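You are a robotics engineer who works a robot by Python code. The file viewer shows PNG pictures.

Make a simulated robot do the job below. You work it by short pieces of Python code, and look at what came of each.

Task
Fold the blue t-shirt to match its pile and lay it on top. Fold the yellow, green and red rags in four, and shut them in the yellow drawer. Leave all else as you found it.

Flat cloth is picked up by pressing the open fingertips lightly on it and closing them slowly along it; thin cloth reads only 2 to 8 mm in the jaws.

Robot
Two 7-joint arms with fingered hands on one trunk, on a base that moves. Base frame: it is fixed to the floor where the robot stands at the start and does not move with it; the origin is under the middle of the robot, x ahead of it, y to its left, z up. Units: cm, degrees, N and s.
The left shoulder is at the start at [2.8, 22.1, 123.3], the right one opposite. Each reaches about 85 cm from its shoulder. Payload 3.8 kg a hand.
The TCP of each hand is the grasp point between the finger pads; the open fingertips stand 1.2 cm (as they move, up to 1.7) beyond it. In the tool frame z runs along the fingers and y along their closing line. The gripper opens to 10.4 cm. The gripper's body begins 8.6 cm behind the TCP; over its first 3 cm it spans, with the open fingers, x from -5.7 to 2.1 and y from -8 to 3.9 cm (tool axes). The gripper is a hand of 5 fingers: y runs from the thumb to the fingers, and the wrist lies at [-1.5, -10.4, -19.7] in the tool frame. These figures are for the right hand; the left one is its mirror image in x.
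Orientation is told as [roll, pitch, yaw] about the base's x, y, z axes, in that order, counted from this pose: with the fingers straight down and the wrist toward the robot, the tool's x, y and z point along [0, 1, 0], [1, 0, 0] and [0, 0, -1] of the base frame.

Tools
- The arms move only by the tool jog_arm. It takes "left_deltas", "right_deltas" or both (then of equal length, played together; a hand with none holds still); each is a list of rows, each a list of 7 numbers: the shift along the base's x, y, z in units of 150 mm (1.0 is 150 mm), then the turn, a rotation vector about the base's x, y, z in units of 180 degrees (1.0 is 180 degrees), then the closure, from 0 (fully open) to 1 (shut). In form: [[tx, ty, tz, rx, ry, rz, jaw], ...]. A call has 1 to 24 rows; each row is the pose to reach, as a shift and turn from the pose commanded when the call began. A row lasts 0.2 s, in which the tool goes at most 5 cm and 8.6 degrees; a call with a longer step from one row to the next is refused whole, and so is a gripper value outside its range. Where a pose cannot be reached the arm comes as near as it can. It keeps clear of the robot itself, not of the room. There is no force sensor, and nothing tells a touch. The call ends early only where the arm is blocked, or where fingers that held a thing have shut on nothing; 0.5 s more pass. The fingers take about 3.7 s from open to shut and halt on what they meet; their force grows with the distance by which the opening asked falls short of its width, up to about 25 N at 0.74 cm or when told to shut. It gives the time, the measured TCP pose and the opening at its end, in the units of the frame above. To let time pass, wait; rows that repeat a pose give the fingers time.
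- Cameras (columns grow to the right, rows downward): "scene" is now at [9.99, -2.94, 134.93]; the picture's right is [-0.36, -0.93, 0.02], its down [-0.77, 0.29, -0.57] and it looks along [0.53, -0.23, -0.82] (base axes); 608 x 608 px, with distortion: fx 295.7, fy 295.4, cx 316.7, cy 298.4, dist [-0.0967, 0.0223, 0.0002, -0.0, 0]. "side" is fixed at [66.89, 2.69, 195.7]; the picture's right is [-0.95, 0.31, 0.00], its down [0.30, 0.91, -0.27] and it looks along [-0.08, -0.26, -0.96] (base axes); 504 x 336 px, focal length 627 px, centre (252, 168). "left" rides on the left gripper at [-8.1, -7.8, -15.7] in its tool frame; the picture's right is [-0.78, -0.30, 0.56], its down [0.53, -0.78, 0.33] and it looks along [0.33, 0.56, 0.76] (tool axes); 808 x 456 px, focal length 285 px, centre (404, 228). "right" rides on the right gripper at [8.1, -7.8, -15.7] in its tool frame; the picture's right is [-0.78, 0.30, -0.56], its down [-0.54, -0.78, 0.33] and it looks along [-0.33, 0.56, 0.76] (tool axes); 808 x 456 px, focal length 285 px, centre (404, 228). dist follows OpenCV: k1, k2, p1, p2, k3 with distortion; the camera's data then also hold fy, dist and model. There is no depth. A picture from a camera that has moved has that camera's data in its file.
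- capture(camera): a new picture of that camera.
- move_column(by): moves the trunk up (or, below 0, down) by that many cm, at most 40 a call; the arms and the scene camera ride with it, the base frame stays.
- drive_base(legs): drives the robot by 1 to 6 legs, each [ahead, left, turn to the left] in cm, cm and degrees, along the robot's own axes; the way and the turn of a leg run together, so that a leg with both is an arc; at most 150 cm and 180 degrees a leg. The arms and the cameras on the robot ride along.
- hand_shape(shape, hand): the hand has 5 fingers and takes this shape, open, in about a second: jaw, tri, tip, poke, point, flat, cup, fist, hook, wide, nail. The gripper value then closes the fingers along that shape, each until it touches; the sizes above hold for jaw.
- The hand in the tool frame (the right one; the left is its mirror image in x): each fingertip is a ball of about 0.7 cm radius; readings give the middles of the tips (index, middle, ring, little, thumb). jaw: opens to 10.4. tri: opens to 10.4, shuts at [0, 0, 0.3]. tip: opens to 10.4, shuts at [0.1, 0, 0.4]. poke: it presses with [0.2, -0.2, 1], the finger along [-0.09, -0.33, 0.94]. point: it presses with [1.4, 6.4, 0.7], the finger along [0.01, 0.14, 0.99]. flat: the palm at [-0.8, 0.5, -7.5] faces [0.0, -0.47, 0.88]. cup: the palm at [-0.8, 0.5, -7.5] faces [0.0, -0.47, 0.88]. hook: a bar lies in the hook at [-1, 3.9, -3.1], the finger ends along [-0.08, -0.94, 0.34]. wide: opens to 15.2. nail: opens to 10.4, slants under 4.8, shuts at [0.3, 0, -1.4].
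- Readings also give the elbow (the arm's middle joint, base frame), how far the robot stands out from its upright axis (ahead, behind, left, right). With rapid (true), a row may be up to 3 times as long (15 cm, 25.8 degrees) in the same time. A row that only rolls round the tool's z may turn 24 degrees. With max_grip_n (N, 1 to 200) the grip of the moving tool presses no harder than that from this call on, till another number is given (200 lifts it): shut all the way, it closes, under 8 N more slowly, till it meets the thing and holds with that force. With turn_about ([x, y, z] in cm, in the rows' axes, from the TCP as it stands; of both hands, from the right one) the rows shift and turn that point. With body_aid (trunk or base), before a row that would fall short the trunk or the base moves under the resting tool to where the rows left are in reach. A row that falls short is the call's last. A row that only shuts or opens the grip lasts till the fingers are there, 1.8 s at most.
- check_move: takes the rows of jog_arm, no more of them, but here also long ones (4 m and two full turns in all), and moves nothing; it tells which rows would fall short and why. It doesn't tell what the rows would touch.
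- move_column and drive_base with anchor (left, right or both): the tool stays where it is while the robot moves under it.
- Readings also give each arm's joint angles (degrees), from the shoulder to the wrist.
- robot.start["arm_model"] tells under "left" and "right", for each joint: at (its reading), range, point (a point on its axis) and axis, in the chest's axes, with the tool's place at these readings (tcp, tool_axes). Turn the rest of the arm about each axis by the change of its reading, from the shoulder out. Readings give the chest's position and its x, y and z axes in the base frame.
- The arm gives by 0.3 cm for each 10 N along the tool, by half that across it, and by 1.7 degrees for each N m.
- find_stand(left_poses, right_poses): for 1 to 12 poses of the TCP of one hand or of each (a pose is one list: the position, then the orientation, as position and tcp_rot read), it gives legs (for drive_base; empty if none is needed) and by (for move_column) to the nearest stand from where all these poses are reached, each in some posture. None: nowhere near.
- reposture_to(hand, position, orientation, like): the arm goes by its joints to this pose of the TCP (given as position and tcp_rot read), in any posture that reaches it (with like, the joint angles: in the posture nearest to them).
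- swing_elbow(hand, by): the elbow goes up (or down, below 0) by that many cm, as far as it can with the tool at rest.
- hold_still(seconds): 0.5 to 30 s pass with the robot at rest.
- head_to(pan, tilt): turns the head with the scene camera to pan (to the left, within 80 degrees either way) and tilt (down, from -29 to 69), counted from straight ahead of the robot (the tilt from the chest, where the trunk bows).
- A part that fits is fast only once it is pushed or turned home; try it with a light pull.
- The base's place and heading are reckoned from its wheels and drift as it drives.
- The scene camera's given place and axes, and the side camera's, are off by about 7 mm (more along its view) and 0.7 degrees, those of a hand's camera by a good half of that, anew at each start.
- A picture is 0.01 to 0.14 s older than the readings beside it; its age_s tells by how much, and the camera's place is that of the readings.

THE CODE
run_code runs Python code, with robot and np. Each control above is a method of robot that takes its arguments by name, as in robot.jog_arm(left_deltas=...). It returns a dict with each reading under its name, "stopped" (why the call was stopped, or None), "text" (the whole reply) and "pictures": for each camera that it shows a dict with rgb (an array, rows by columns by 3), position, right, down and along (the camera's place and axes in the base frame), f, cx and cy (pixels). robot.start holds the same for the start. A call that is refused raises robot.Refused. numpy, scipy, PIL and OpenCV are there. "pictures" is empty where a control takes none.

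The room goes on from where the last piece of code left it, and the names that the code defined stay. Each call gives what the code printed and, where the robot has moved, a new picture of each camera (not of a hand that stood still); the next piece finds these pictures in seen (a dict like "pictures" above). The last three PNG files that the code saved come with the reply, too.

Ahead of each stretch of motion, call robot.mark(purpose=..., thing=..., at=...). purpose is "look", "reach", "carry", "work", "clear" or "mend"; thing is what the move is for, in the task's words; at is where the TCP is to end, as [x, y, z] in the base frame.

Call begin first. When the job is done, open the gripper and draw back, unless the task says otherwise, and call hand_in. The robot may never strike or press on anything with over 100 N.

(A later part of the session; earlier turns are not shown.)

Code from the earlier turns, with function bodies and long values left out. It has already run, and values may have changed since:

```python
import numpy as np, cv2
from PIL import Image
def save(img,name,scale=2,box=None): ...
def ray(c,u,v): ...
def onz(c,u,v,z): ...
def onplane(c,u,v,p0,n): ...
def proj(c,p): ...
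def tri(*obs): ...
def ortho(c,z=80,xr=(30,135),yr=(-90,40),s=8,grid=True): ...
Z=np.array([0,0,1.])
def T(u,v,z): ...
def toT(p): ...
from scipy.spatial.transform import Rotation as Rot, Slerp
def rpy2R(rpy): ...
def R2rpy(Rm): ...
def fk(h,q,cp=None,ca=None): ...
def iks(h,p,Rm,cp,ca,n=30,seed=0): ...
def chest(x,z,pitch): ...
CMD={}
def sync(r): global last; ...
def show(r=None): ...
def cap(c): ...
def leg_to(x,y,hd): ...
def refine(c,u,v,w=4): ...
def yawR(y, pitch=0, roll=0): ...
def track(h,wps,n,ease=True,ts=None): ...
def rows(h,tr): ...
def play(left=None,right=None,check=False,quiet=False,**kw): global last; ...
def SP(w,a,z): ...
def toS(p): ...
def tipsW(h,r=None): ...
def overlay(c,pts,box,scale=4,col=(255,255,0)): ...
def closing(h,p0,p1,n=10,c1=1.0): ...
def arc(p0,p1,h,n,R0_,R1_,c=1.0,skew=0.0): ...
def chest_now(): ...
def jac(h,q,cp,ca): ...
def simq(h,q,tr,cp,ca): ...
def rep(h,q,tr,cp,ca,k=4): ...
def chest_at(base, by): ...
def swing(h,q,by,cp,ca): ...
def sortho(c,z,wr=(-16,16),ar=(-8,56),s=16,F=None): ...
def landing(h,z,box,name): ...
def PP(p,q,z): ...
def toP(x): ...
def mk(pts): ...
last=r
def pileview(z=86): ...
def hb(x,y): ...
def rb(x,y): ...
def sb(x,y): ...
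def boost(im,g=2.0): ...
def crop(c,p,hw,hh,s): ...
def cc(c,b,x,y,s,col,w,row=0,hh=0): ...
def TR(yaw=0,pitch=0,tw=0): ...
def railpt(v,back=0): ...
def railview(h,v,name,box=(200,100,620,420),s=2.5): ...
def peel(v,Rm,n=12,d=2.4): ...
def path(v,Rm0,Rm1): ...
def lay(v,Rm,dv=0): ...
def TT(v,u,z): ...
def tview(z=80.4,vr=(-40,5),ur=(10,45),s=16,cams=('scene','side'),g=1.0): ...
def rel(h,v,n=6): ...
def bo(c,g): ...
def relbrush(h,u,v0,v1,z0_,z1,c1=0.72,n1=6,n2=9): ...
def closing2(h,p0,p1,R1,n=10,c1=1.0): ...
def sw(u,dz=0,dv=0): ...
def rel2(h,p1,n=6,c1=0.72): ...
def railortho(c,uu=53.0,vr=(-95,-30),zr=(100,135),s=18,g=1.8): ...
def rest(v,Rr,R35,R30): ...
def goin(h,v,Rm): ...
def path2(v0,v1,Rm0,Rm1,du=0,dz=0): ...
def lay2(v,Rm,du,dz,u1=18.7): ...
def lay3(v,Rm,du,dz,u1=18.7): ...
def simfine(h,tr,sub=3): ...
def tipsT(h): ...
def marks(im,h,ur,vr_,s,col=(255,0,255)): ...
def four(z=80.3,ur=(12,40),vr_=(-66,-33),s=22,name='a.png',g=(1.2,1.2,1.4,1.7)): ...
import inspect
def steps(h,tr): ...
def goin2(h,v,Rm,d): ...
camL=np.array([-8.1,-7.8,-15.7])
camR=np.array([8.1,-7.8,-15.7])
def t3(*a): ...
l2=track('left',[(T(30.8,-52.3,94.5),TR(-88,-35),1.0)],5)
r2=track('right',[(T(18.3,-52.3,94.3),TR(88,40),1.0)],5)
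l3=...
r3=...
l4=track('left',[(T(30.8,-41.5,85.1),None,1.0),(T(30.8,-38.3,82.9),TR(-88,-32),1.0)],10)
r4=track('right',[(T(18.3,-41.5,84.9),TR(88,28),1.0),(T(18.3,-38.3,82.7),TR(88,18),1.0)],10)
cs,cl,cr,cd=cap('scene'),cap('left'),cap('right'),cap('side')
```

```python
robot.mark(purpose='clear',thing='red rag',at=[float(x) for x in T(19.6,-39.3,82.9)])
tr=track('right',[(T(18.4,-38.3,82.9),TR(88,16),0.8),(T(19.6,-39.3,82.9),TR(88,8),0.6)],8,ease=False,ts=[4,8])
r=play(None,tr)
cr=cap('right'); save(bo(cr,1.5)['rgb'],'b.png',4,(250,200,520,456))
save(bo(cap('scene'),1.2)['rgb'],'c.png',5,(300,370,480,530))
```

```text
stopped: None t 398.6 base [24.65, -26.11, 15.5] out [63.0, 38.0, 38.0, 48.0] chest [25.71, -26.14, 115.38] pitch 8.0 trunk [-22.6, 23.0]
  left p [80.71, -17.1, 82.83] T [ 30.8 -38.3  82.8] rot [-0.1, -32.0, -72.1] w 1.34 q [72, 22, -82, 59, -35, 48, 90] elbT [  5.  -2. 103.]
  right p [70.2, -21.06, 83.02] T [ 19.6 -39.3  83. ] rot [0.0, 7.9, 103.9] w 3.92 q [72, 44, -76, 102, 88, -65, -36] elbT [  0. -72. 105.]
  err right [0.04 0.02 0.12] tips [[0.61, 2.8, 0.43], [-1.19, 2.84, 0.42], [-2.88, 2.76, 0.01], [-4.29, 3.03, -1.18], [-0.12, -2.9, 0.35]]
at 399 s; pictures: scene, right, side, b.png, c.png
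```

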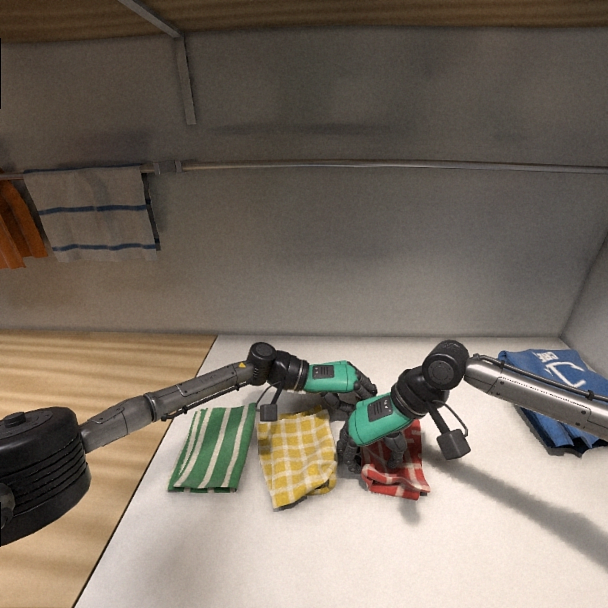

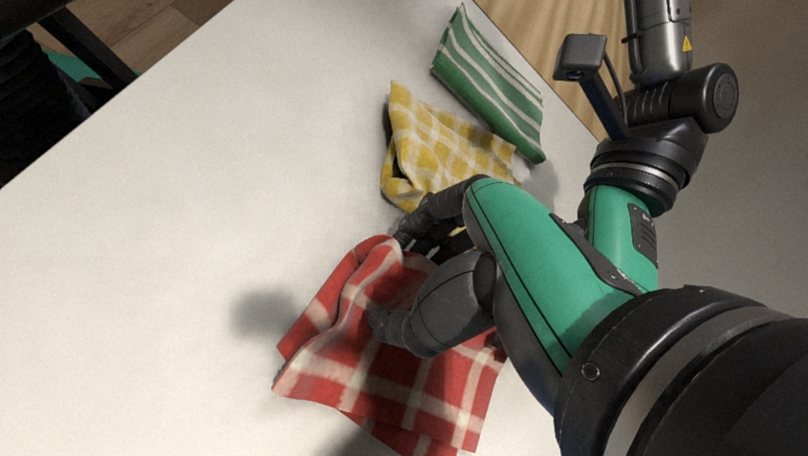

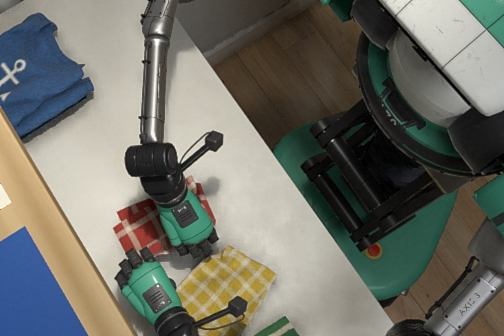

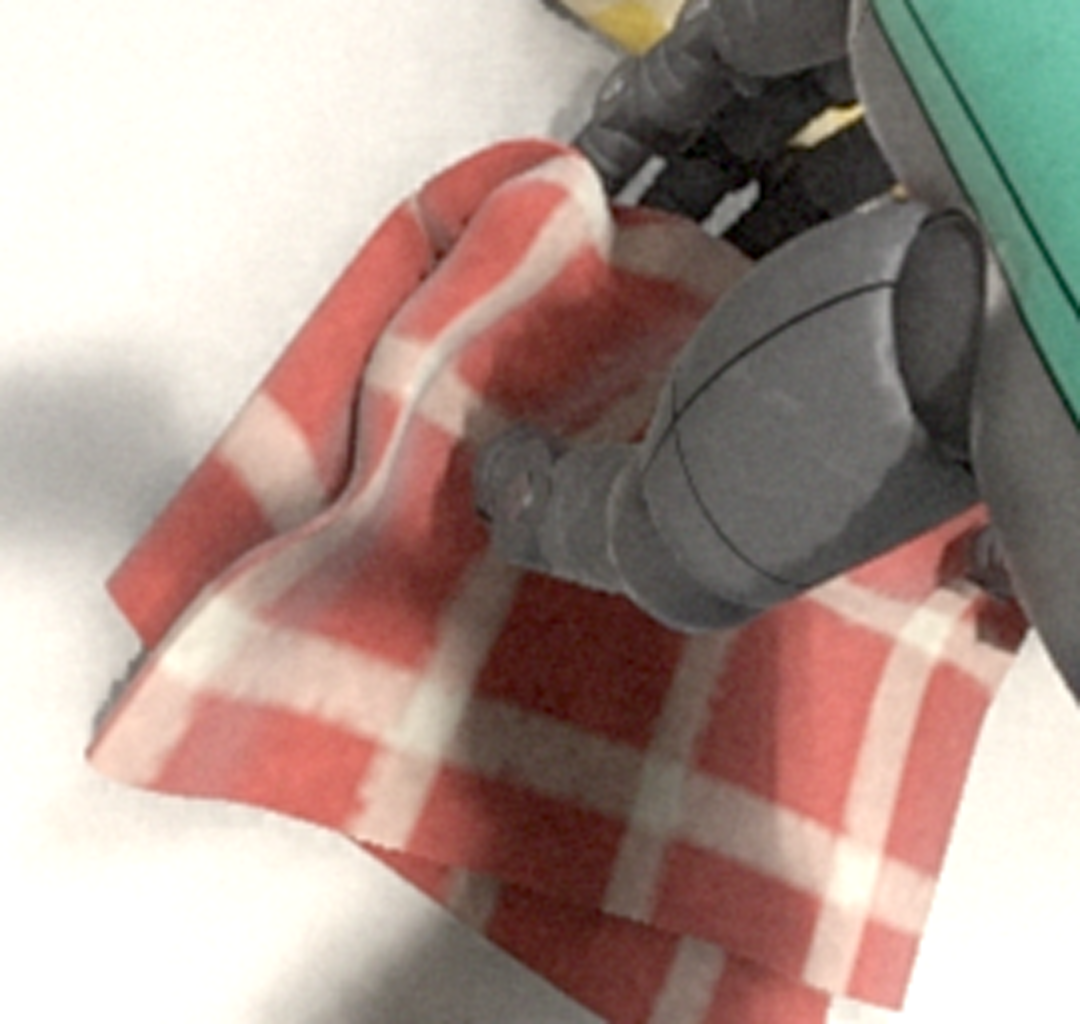

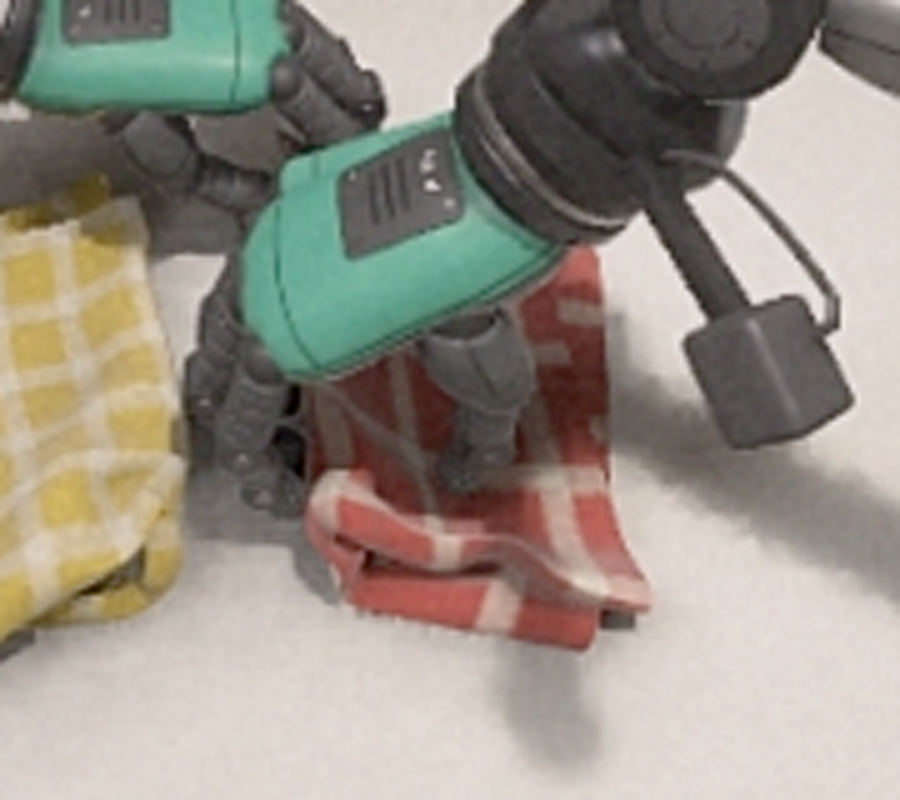

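```python
cp,ca=chest_now()
sv={h:list(CMD[h]) for h in CMD}
a1=rel2('left',T(30.8,-37.3,83.9)); b1=track('right',[(T(19.4,-38.9,86),TR(88,8),0.6)],6)
CMD['left']=list(a1[-1]); CMD['right']=list(b1[-1])
a2=track('left',[(T(30.5,-35,87.5),TR(-85,-28),0.65),(T(28,-22,102),TR(-50,-16),0.6),(T(25,-12,112),TR(-22,-12),0.6)],20,ts=[4,13,20])
b2=track('right',[(T(19,-39,90),TR(80,6),0.6),(T(18,-41,97),TR(45,-8),0.6),(T(18,-42,101),TR(14,-28),0.6)],20,ts=[4,12,20])
print(steps('left',a2),steps('right',b2))
for h in sv: CMD[h]=sv[h]
rep('left',last['left_joint angles'],a1+a2,cp,ca,6); rep('right',last['right_joint angles'],b1+b2,cp,ca,6)
print([round(float(np.linalg.norm(a[0]+a[1]@camL-b[0]-b[1]@camR)),1) for a,b in zip(a1+a2,b1+b2)])
play(a1+a2,b1+b2,check=True)
```

```text
(np.float64(3.06), np.float64(5.12)) (np.float64(1.21), np.float64(5.87))
   left 0 [72, 23, -82, 60, -35, 48, 90] elbT [  5.  -1. 103.] wrT [ 32. -19.  94.] res 0.0
   left 6 [74, 26, -83, 63, -36, 47, 92] elbT [  5.  -0. 104.] wrT [ 31. -18.  96.] res 0.0
   left 12 [88, 41, -93, 86, -44, 33, 118] elbT [  3.   7. 110.] wrT [ 27. -15. 104.] res 0.0
   left 18 [149, 50, -144, 113, -56, 18, 170] elbT [ -6.  11. 129.] wrT [ 18.  -9. 119.] res 0.0
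   left 24 [161, 60, -144, 104, -51, 41, 170] elbT [-11.  14. 128.] wrT [ 19.   0. 129.] res 7.9
   left 25 [162, 60, -144, 103, -51, 43, 170] elbT [-11.  14. 128.] wrT [ 19.   1. 130.] res 8.7
   right 0 [72, 44, -76, 103, 88, -65, -36] elbT [  0. -73. 105.] wrT [ 21. -47. 104.] res 0.0
   right 6 [75, 45, -74, 105, 89, -68, -32] elbT [  0. -73. 107.] wrT [ 20. -47. 108.] res 0.0
   right 12 [76, 53, -70, 117, 85, -63, -10] elbT [ -2. -76. 108.] wrT [ 16. -49. 112.] res 0.0
   right 18 [75, 67, -65, 137, 59, -57, 35] elbT [ -8. -80. 110.] wrT [  7. -51. 115.] res 0.0
   right 24 [23, 13, -19, 142, 10, -90, 14] elbT [-10. -60.  88.] wrT [  5. -48. 115.] res 3.4
   right 25 [20, 4, -18, 142, 2, -90, 8] elbT [-12. -56.  87.] wrT [  4. -47. 114.] res 3.7
[24.9, 25.1, 25.3, 25.6, 25.8, 26.0, 26.0, 26.0, 26.1, 26.2, 26.3, 25.7, 25.4, 25.3, 25.4, 25.6, 25.7, 25.8, 26.0, 26.2, 26.5, 26.9, 27.2, 27.6, 27.9, 28.2]
left hand would fall short: row 22, 23, 24 (row 22: joint 6, 7 at its end (1 is at the shoulder); short by 0.4 cm and 1.0 degrees; another posture of the arm reaches the last pose; with body_aid the robot looks for a place from which the rows are in reach)
right hand would fall short: row 21, 22, 23, 24 (row 21: joint 4 at its end (1 is at the shoulder); short by 0.7 cm and 6.0 degrees; the last pose is in reach with the trunk moved by 10.0 cm; with body_aid the robot looks for a place from which the rows are in reach)
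left fingertips at the last pose, as now bent (base frame): [[69.2, 5.9, 112.0], [69.4, 7.6, 112.1], [69.2, 9.3, 112.2], [69.3, 10.7, 113.4], [67.7, 6.5, 112.0]]
right fingertips at the last pose, as now bent (base frame): [[71.4, -22.3, 102.0], [72.2, -23.8, 102.0], [72.9, -25.3, 102.4], [73.3, -26.8, 103.5], [67.3, -25.4, 99.4]]
at 399 s; pictures: scene, side
```

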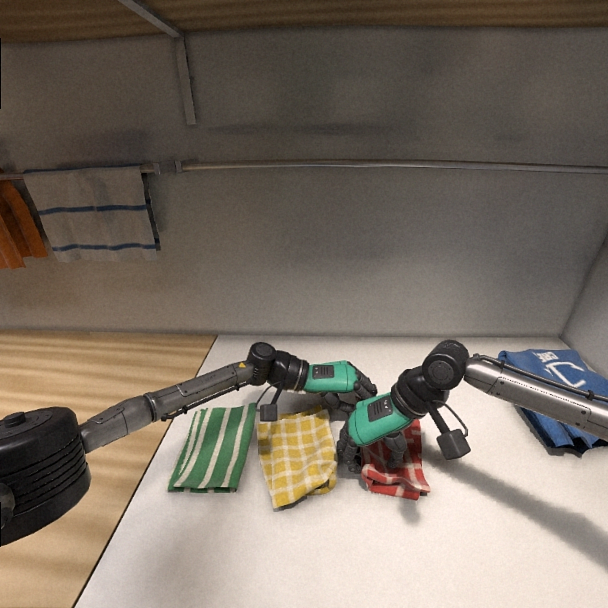

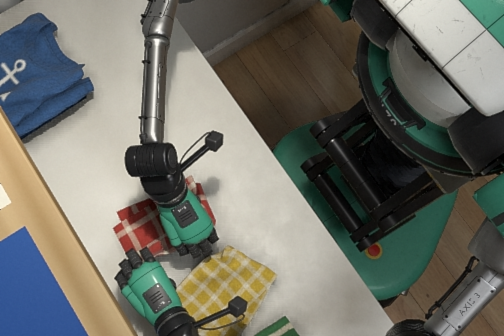

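```python
print(robot.start.keys())
print(robot.start['chest position'],robot.start['chest axes'],last['chest position'],last['chest axes'])
def pose6(p,Rm):
    return [float(x) for x in p]+[float(x) for x in R2rpy(Rm)] if 'R2rpy' in globals() else None
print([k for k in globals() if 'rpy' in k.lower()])
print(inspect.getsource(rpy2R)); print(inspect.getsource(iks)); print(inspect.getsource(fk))
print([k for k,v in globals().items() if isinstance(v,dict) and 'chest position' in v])
for k,v in list(globals().items()):
    if isinstance(v,dict) and 'chest position' in v: print(k,v['chest position'],v['robot x, y, heading'],np.degrees(np.arcsin(-v['chest axes'][0][2])).round(1))
```

```text
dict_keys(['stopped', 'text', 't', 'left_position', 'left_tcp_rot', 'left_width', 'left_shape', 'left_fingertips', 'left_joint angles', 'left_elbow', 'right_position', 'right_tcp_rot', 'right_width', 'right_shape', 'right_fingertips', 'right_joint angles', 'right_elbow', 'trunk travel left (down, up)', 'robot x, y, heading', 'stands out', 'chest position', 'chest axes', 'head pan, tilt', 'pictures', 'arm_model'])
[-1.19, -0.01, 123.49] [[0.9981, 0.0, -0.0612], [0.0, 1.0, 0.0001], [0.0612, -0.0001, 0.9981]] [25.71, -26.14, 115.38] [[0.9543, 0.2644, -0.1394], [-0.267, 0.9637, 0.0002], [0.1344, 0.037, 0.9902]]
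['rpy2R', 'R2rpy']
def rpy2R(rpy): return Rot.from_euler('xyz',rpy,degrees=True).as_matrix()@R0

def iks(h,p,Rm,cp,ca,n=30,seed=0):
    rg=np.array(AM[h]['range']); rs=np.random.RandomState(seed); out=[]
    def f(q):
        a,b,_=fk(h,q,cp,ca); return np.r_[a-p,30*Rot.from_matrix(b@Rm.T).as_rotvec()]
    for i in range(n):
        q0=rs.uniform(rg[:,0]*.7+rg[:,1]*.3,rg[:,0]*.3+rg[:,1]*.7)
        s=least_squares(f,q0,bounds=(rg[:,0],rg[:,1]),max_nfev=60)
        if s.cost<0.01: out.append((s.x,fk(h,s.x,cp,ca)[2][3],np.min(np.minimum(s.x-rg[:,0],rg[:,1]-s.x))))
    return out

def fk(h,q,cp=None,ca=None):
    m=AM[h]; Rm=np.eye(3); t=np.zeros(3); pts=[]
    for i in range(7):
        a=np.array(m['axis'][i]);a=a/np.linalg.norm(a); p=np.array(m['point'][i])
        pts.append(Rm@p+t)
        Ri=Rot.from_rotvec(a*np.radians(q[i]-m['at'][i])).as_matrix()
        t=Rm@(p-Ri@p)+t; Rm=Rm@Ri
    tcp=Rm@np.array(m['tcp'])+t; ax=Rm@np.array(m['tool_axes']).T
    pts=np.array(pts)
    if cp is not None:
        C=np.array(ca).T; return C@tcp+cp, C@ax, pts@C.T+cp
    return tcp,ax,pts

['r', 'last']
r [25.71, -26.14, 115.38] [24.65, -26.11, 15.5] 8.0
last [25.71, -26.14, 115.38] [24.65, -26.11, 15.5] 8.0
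at 399 s; pictures: none, as the robot has not moved
```

```python
def chest_at(u,v,col,hd=15.8):
    pit=3.5+0.5625*(-col); off=-1.19+0.285*(-col)
    Rm=Rot.from_euler('ZY',[hd,pit],degrees=True).as_matrix()
    b=T(u,v,0); return b+Rot.from_euler('z',hd,degrees=True).apply([off,0,0])+Z*(123.5+col), Rm.T
def line(ps,n=8):
    out=[]
    for (p0,R0_),(p1,R1_) in zip(ps[:-1],ps[1:]):
        sl=Slerp([0,1],Rot.from_matrix(np.array([R0_,R1_])))
        out+=[(p0*(1-s)+p1*s,sl(s).as_matrix(),0) for s in np.arange(1,n+1)/n]
    return out
for (u,v,col) in ((-58,-17,-16),(-58,-13,-16)):
    cp,ca=chest_at(u,v,col); print('stand',u,v,col)
    for Rh in (TR(0,-55,15),):
        tr=line([(T(-10,-34,90),TR(14,-28)),(T(-8,-30,73),Rh),(T(-1,-29,68),Rh),(T(-16,-29,68),Rh),(T(-33,-29,68),Rh)],8)
        q=rep('right',[75,60,-70,120,70,-55,20],tr,cp,ca,8)
        tr=line([(T(-33,-29,68),Rh),(T(-36,-31,74),Rh),(T(-20,-38,90),TR(10,-20)),(T(17,-43,81),TR(0,0)),(T(17,-43,100),TR(0,0)),(T(-10,-40,90),TR(0,0)),(T(-20,-40,67),TR(0,0))],8)
        q=rep('right',q,tr,cp,ca,8)
```

```text
stand -58 -17 -16
   right 0 [43, 77, -47, 142, 10, -49, 72] elbT [-45. -67. 100.] wrT [-26. -40.  99.] res 2.1
   right 8 [-6, 29, -23, 113, -99, -21, 125] elbT [-57. -52.  81.] wrT [-28. -36.  75.] res 0.0
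   right 16 [6, 28, -31, 98, -107, -25, 137] elbT [-51. -51.  80.] wrT [-24. -36.  70.] res 0.0
   right 24 [-18, 38, -33, 115, -114, -40, 138] elbT [-61. -56.  85.] wrT [-39. -36.  70.] res 0.0
   right 31 [-37, 45, -40, 119, -126, -60, 141] elbT [-66. -59.  91.] wrT [-54. -36.  70.] res 0.0
   right 0 [-38, 47, -40, 120, -126, -60, 140] elbT [-66. -59.  91.] wrT [-55. -36.  71.] res 0.0
   right 8 [-54, 62, -30, 140, -115, -62, 130] elbT [-63. -64.  98.] wrT [-55. -38.  80.] res 0.0
   right 16 [23, 1, 12, 140, -161, 103, 170] elbT [-43. -40.  79.] wrT [-24. -45. 106.] res 5.9
   right 24 [74, 11, -5, 46, -161, 72, 170] elbT [-24. -45.  96.] wrT [  8. -48. 103.] res 3.8
   right 32 [113, 6, -15, 4, -162, 74, 170] elbT [-23. -41. 115.] wrT [ 10. -45. 120.] res 5.9
   right 40 [105, 6, -13, 4, -162, 90, 170] elbT [-22. -41. 111.] wrT [ 11. -45. 112.] res 26.8
   right 47 [74, 9, -2, 4, -162, 63, 162] elbT [-24. -43.  95.] wrT [  4. -48.  79.] res 30.2
stand -58 -13 -16
   right 0 [46, 90, -51, 142, 8, -38, 81] elbT [-48. -64. 106.] wrT [-26. -40.  99.] res 1.8
   right 8 [9, 54, -45, 113, -84, -42, 133] elbT [-50. -58.  88.] wrT [-28. -36.  75.] res 0.0
   right 16 [17, 45, -49, 98, -92, -39, 140] elbT [-47. -54.  85.] wrT [-24. -36.  70.] res 0.0
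   right 24 [-3, 57, -52, 115, -98, -56, 138] elbT [-54. -58.  89.] wrT [-39. -36.  70.] res 0.0
   right 31 [-19, 62, -61, 119, -112, -75, 138] elbT [-58. -60.  92.] wrT [-54. -36.  70.] res 0.0
   right 0 [-20, 64, -61, 121, -112, -76, 138] elbT [-58. -60.  93.] wrT [-55. -36.  71.] res 0.0
   right 8 [-26, 83, -60, 139, -105, -81, 132] elbT [-53. -64. 101.] wrT [-55. -38.  80.] res 0.0
   right 16 [10, 144, -19, 142, -11, -17, 145] elbT [-47. -53. 130.] wrT [-27. -45. 105.] res 4.0
   right 24 [-64, 145, 55, 57, 101, -38, 23] elbT [-26. -50. 111.] wrT [  6. -45. 103.] res 0.7
   right 32 [-63, 137, 87, 63, 83, -66, 22] elbT [-28. -53. 112.] wrT [  3. -44. 118.] res 0.0
   right 40 [-64, 94, 76, 134, 61, -66, 55] elbT [-46. -64. 107.] wrT [-22. -41. 107.] res 0.0
   right 47 [-64, 96, 31, 135, 10, -48, 89] elbT [-46. -64. 105.] wrT [-30. -41.  87.] res 0.0
at 399 s; pictures: none, as the robot has not moved
```

```python
cd=cap('side'); save(bo(cd,1.6)['rgb'],'a.png',5,(260,80,480,320))
for nm,(x,y) in dict(up=((820+960)/2/2.5,(325+545)/2/2.5),low=((780+915)/2/2.5,(410+610)/2/2.5),stop=(935/2.5,627/2.5)).items():
    print(nm,[ (z,toT(onz(cd,x,y,z)).round(1).tolist()[:2]) for z in (25,40,50,60,70,80)])
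print(toT(np.r_[last['robot x, y, heading'][:2],0]))
```

```text
up [(25, [-27.2, -37.2]), (40, [-22.8, -35.3]), (50, [-19.8, -34.1]), (60, [-16.9, -32.8]), (70, [-14.0, -31.5]), (80, [-11.0, -30.2])]
low [(25, [-18.1, -32.9]), (40, [-14.5, -31.4]), (50, [-12.1, -30.4]), (60, [-9.7, -29.4]), (70, [-7.3, -28.4]), (80, [-4.9, -27.3])]
stop [(25, [-18.3, -17.1]), (40, [-14.7, -16.9]), (50, [-12.2, -16.8]), (60, [-9.8, -16.8]), (70, [-7.4, -16.7]), (80, [-5.0, -16.6])]
[-25.56 -31.75   0.  ]
at 399 s; pictures: a.png
```

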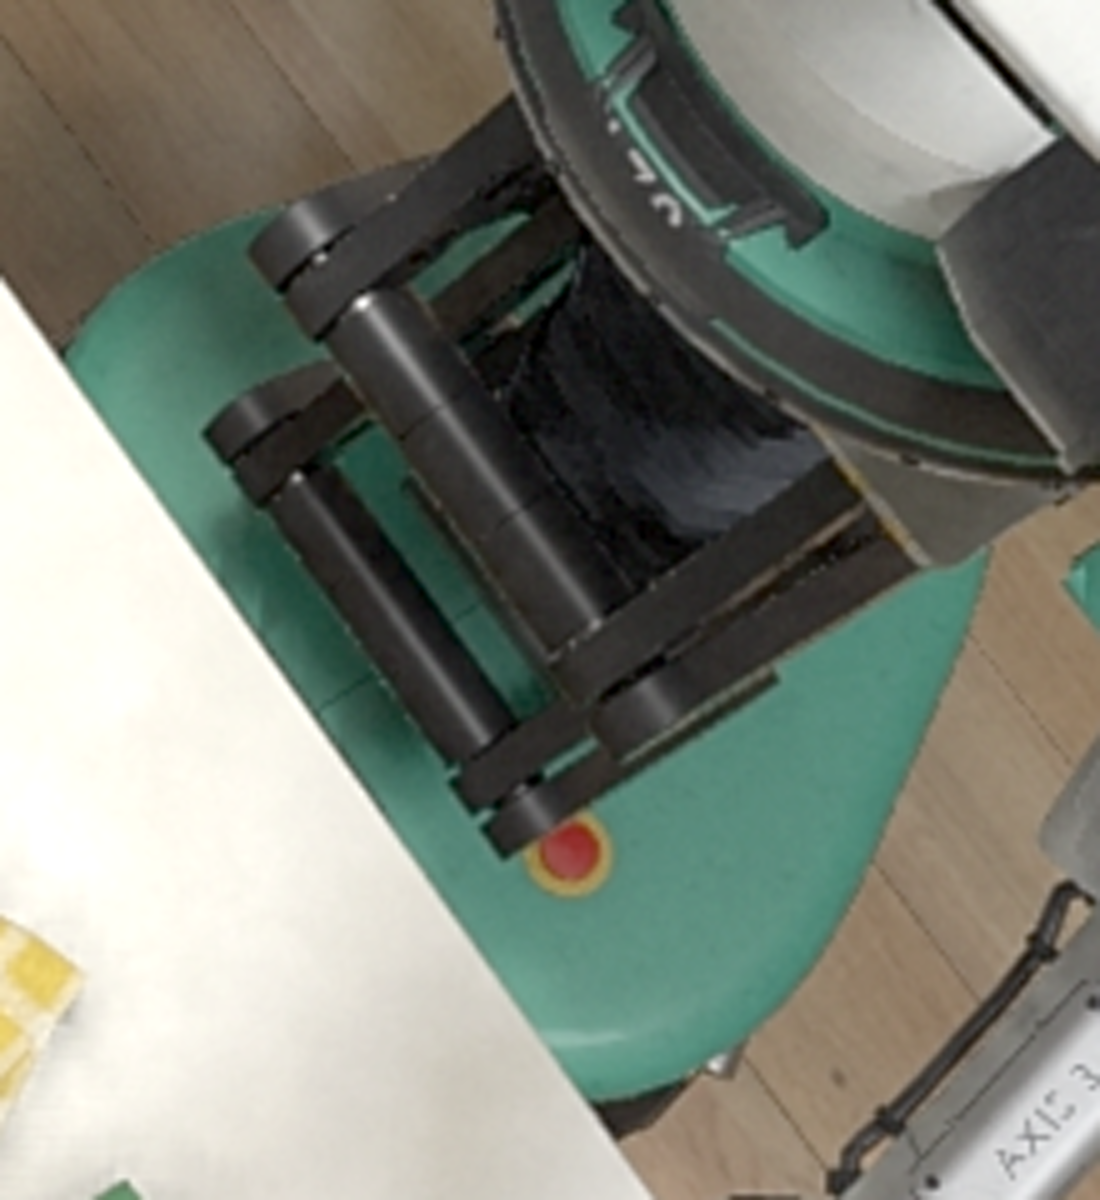

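```python
cp,ca=chest_now()
sv={h:list(CMD[h]) for h in CMD}
a1=rel2('left',T(30.8,-37.3,83.9)); b1=track('right',[(T(19.4,-38.9,86),TR(88,8),0.6)],6)
CMD['left']=list(a1[-1]); CMD['right']=list(b1[-1])
a2=track('left',[(T(30.6,-35.3,87),TR(-87,-30),0.65),(T(31,-28,96),TR(-80,-26),0.6)],14,ts=[5,14])
b2=track('right',[(T(20,-40,90),TR(78,4),0.6),(T(25,-47,95),TR(25,-18),0.6)],14,ts=[4,14])
print(steps('left',a2),steps('right',b2))
for h in sv: CMD[h]=sv[h]
rep('left',last['left_joint angles'],a1+a2,cp,ca,6); rep('right',last['right_joint angles'],b1+b2,cp,ca,6)
idx=list(range(0,20))
txt=robot.check_move(left_deltas=rows('left',a1+a2),right_deltas=rows('right',b1+b2))['text']; print(txt)
if txt.startswith('every row'):
    robot.mark(purpose='clear',thing='red rag',at=[float(x) for x in T(25,-47,95)])
    r=play(a1+a2,b1+b2)
    Image.fromarray(tview(80.6,(-56,0),(8,40),22)).save('a.png')
```

```text
(np.float64(1.54), np.float64(1.12)) (np.float64(1.24), np.float64(7.11))
   left 0 [72, 23, -82, 60, -35, 48, 90] elbT [  5.  -1. 103.] wrT [ 32. -19.  94.] res 0.0
   left 6 [74, 25, -83, 63, -35, 48, 92] elbT [  5.  -0. 104.] wrT [ 32. -18.  95.] res 0.0
   left 12 [80, 33, -85, 73, -38, 45, 101] elbT [  4.   4. 107.] wrT [ 31. -15. 101.] res 0.0
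   left 18 [89, 44, -87, 83, -40, 45, 112] elbT [  2.   8. 111.] wrT [ 29. -11. 108.] res 0.0
   left 19 [90, 45, -87, 84, -40, 45, 113] elbT [  2.   8. 112.] wrT [ 29. -10. 109.] res 0.0
   right 0 [72, 44, -76, 103, 88, -65, -36] elbT [  0. -73. 105.] wrT [ 21. -47. 104.] res 0.0
   right 6 [75, 45, -74, 105, 89, -67, -32] elbT [  0. -73. 107.] wrT [ 20. -47. 108.] res 0.0
   right 12 [74, 58, -69, 118, 81, -56, -7] elbT [ -4. -77. 108.] wrT [ 16. -52. 111.] res 0.0
   right 18 [67, 69, -65, 129, 48, -48, 39] elbT [ -9. -81. 109.] wrT [ 11. -55. 111.] res 0.0
   right 19 [66, 70, -64, 129, 44, -48, 44] elbT [-10. -81. 109.] wrT [ 11. -55. 111.] res 0.0
every row is in reach
left fingertips at the last pose, as now bent (base frame): [[78.1, -8.5, 96.3], [79.6, -7.8, 96.4], [81.0, -6.7, 96.4], [82.1, -5.8, 97.6], [77.8, -7.0, 96.0]]
right fingertips at the last pose, as now bent (base frame): [[79.2, -24.8, 95.5], [80.3, -26.1, 95.5], [81.3, -27.4, 95.9], [82.1, -28.7, 97.1], [75.5, -28.9, 93.9]]
stopped: None t 403.0 base [24.65, -26.11, 15.5] out [63.0, 38.0, 48.0, 56.0] chest [25.69, -26.13, 115.36] pitch 8.0 trunk [-22.6, 23.0]
  left p [78.12, -7.08, 95.94] T [ 31.1 -28.   95.9] rot [0.1, -26.1, -64.2] w 4.12 q [89, 45, -87, 84, -41, 45, 113] elbT [  2.   8. 112.]
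  right p [77.48, -27.04, 95.06] T [ 25.  -47.   95.1] rot [-0.3, -18.2, 40.7] w 3.96 q [68, 70, -66, 129, 44, -48, 45] elbT [-10. -81. 110.]
  err left [ 0.07  0.02 -0.06] tips [[-0.51, 2.85, 0.39], [1.06, 2.86, 0.45], [2.82, 2.79, -0.04], [4.39, 3.02, -1.13], [-0.01, -2.78, 0.3]]
  err right [ 0.03 -0.02  0.06] tips [[0.61, 2.8, 0.43], [-1.19, 2.84, 0.42], [-2.88, 2.76, 0.01], [-4.29, 3.03, -1.18], [-0.12, -2.9, 0.35]]
at 403 s; pictures: scene, right, left, side, a.png
```

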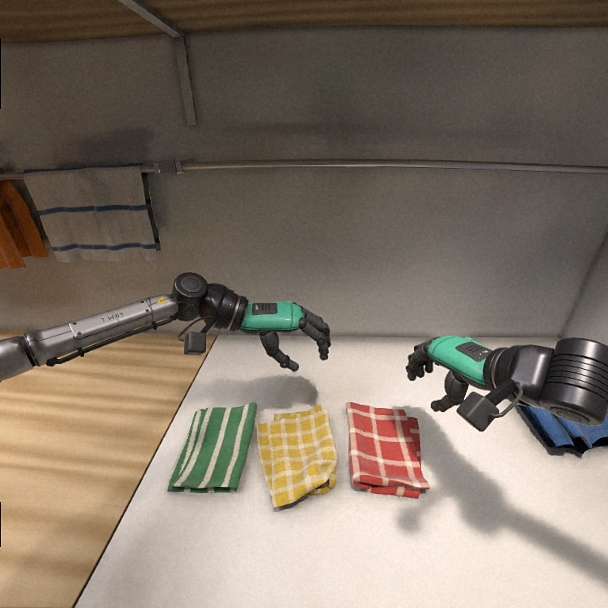

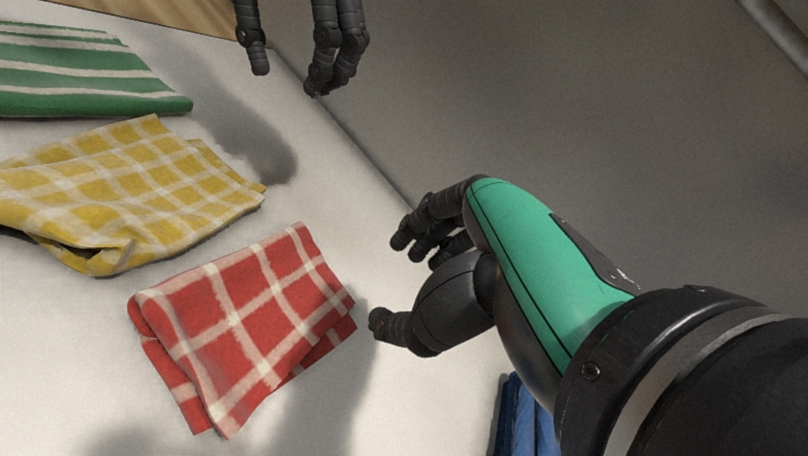

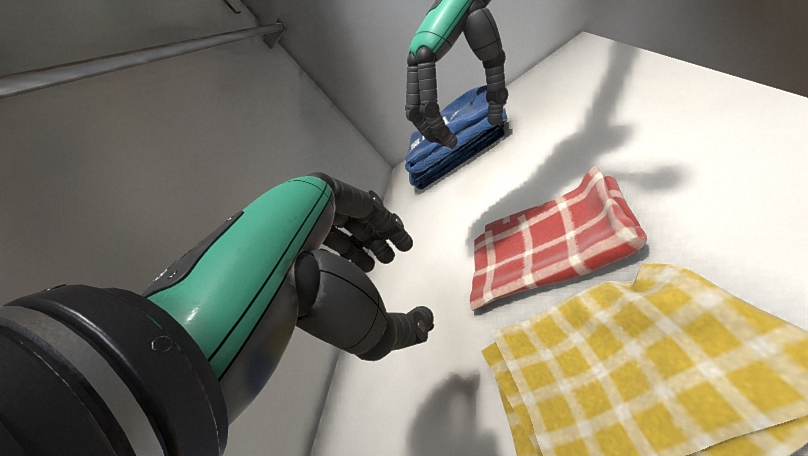

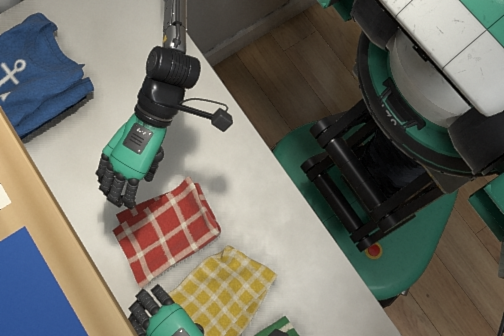

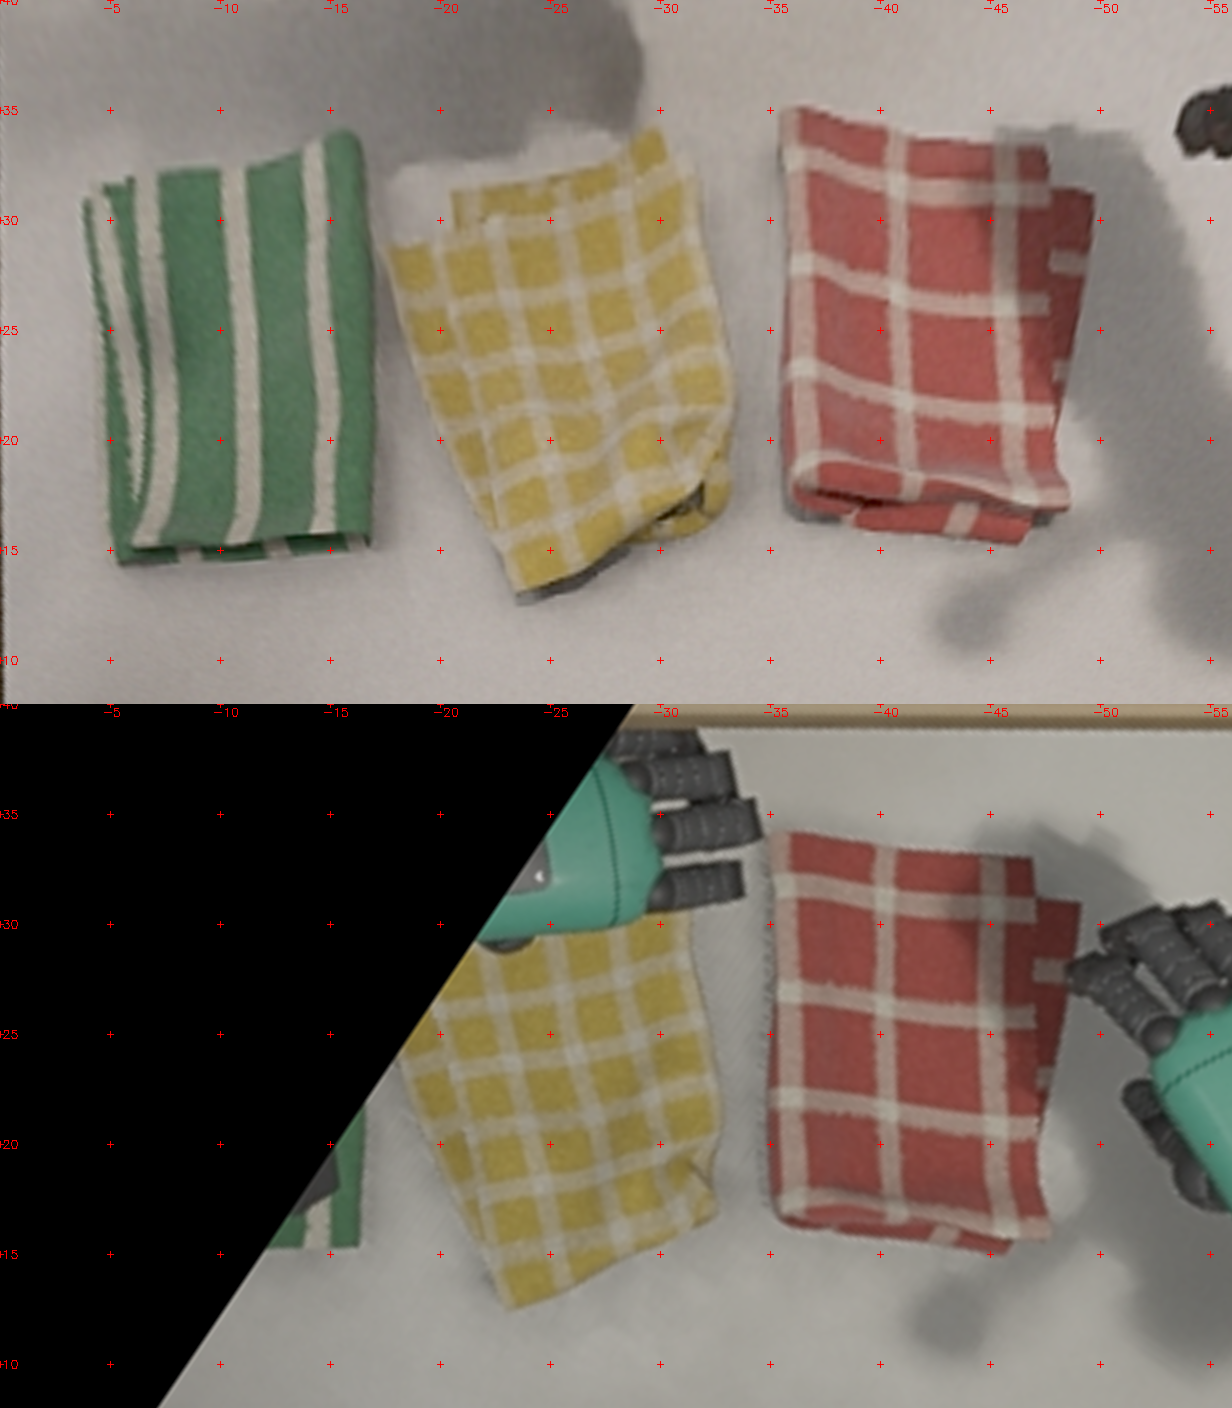

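```python
tgt=T(-56,-16,0)
leg=leg_to(tgt[0],tgt[1],15.8); print(leg)
robot.mark(purpose='reach',thing='yellow drawer',at=[float(x) for x in T(-5.5,-31,95)])
r=robot.drive_base(legs=[leg]); sync(r); show(r)
r=robot.head_to(pan=-10,tilt=38); sync(r)
c=cap('scene'); save(bo(c,1.4)['rgb'],'a.png',2)
```

```text
[-30.480554606375648, 15.670200875081846, 0.3000000000000007]
stopped: None t 406.0 base [-8.81, -19.22, 15.6] out [63.0, 37.0, 48.0, 56.0] chest [-7.77, -19.16, 115.37] pitch 8.0 trunk [-22.6, 23.0]
  left p [44.49, 0.1, 95.91] T [  0.7 -11.9  95.9] rot [0.0, -26.1, -63.9] w 4.12 q [89, 45, -87, 84, -41, 45, 113] elbT [-28.  24. 112.]
  right p [43.95, -19.82, 95.07] T [ -5.3 -31.   95.1] rot [-0.2, -18.0, 41.0] w 3.96 q [68, 70, -66, 129, 44, -48, 45] elbT [-40. -65. 110.]
at 407 s; pictures: scene, right, left, side, a.png
```

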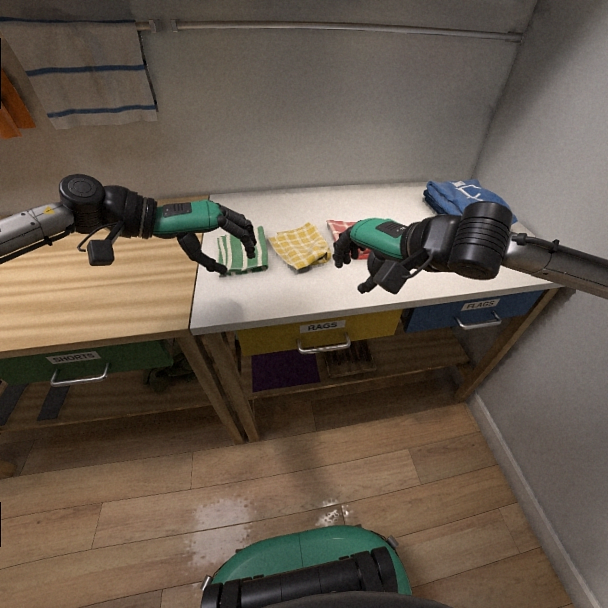

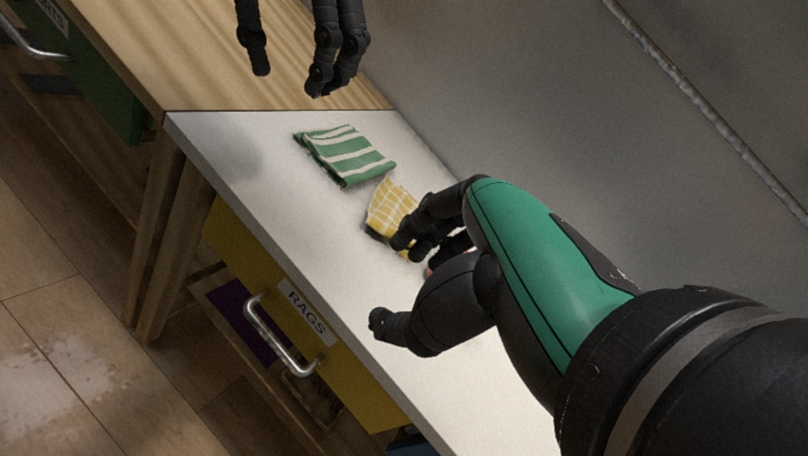

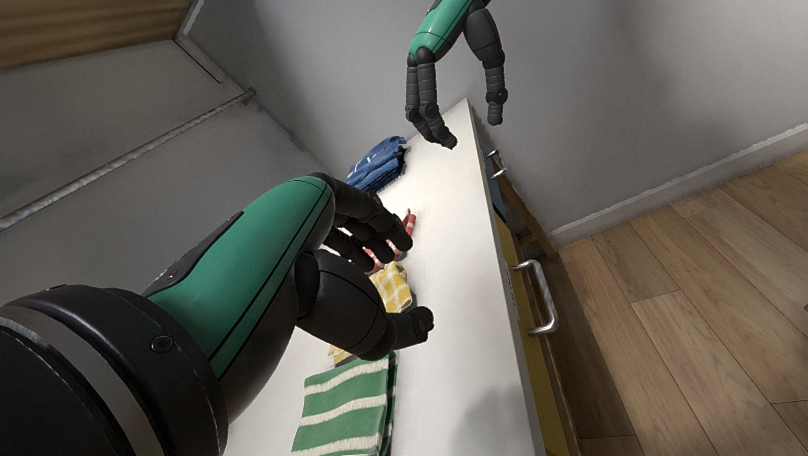

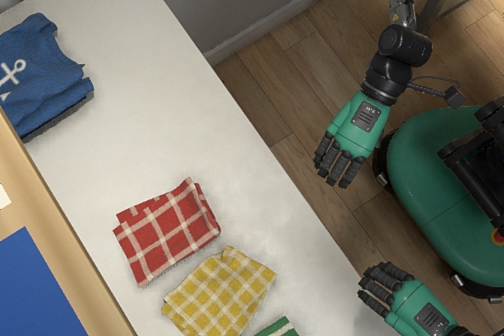

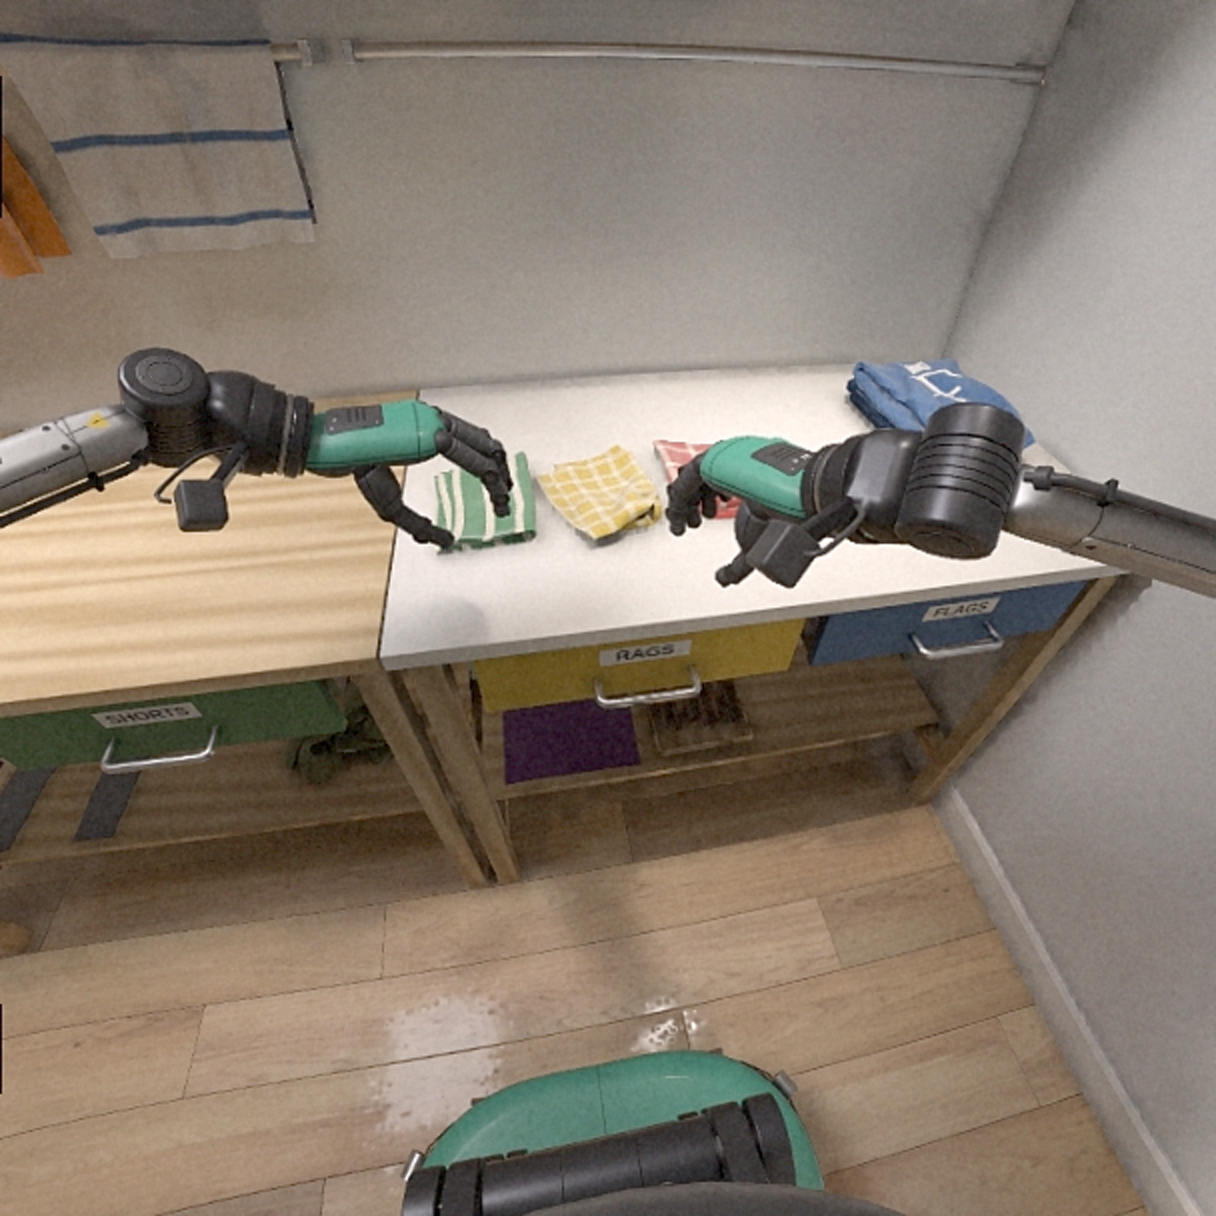

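```python
cs,cl,cr=cap('scene'),cap('left'),cap('right')
def grid(c,box,s,g):
    im=np.array(Image.fromarray(boost(c['rgb'],g)).crop(box).resize((int((box[2]-box[0])*s),int((box[3]-box[1])*s)),Image.BICUBIC))
    for x in range((box[0]//20+1)*20,box[2],20):
        cv2.putText(im,str(x),(int((x+.5-box[0])*s)-12,12),0,0.4,(255,0,0),1)
        for y in range((box[1]//20+1)*20,box[3],20):
            cv2.drawMarker(im,(int((x+.5-box[0])*s),int((y+.5-box[1])*s)),(255,0,0),0,5,1)
    for y in range((box[1]//20+1)*20,box[3],20): cv2.putText(im,str(y),(0,int((y+.5-box[1])*s)+4),0,0.4,(255,0,0),1)
    return im
Image.fromarray(grid(cs,(180,295,420,375),5,1.7)).save('a.png')
Image.fromarray(grid(cr,(150,100,430,456),3,2.2)).save('b.png')
Image.fromarray(grid(cl,(460,180,620,456),4,2.2)).save('c.png')
```

```text
at 407 s; pictures: a.png, b.png, c.png
```

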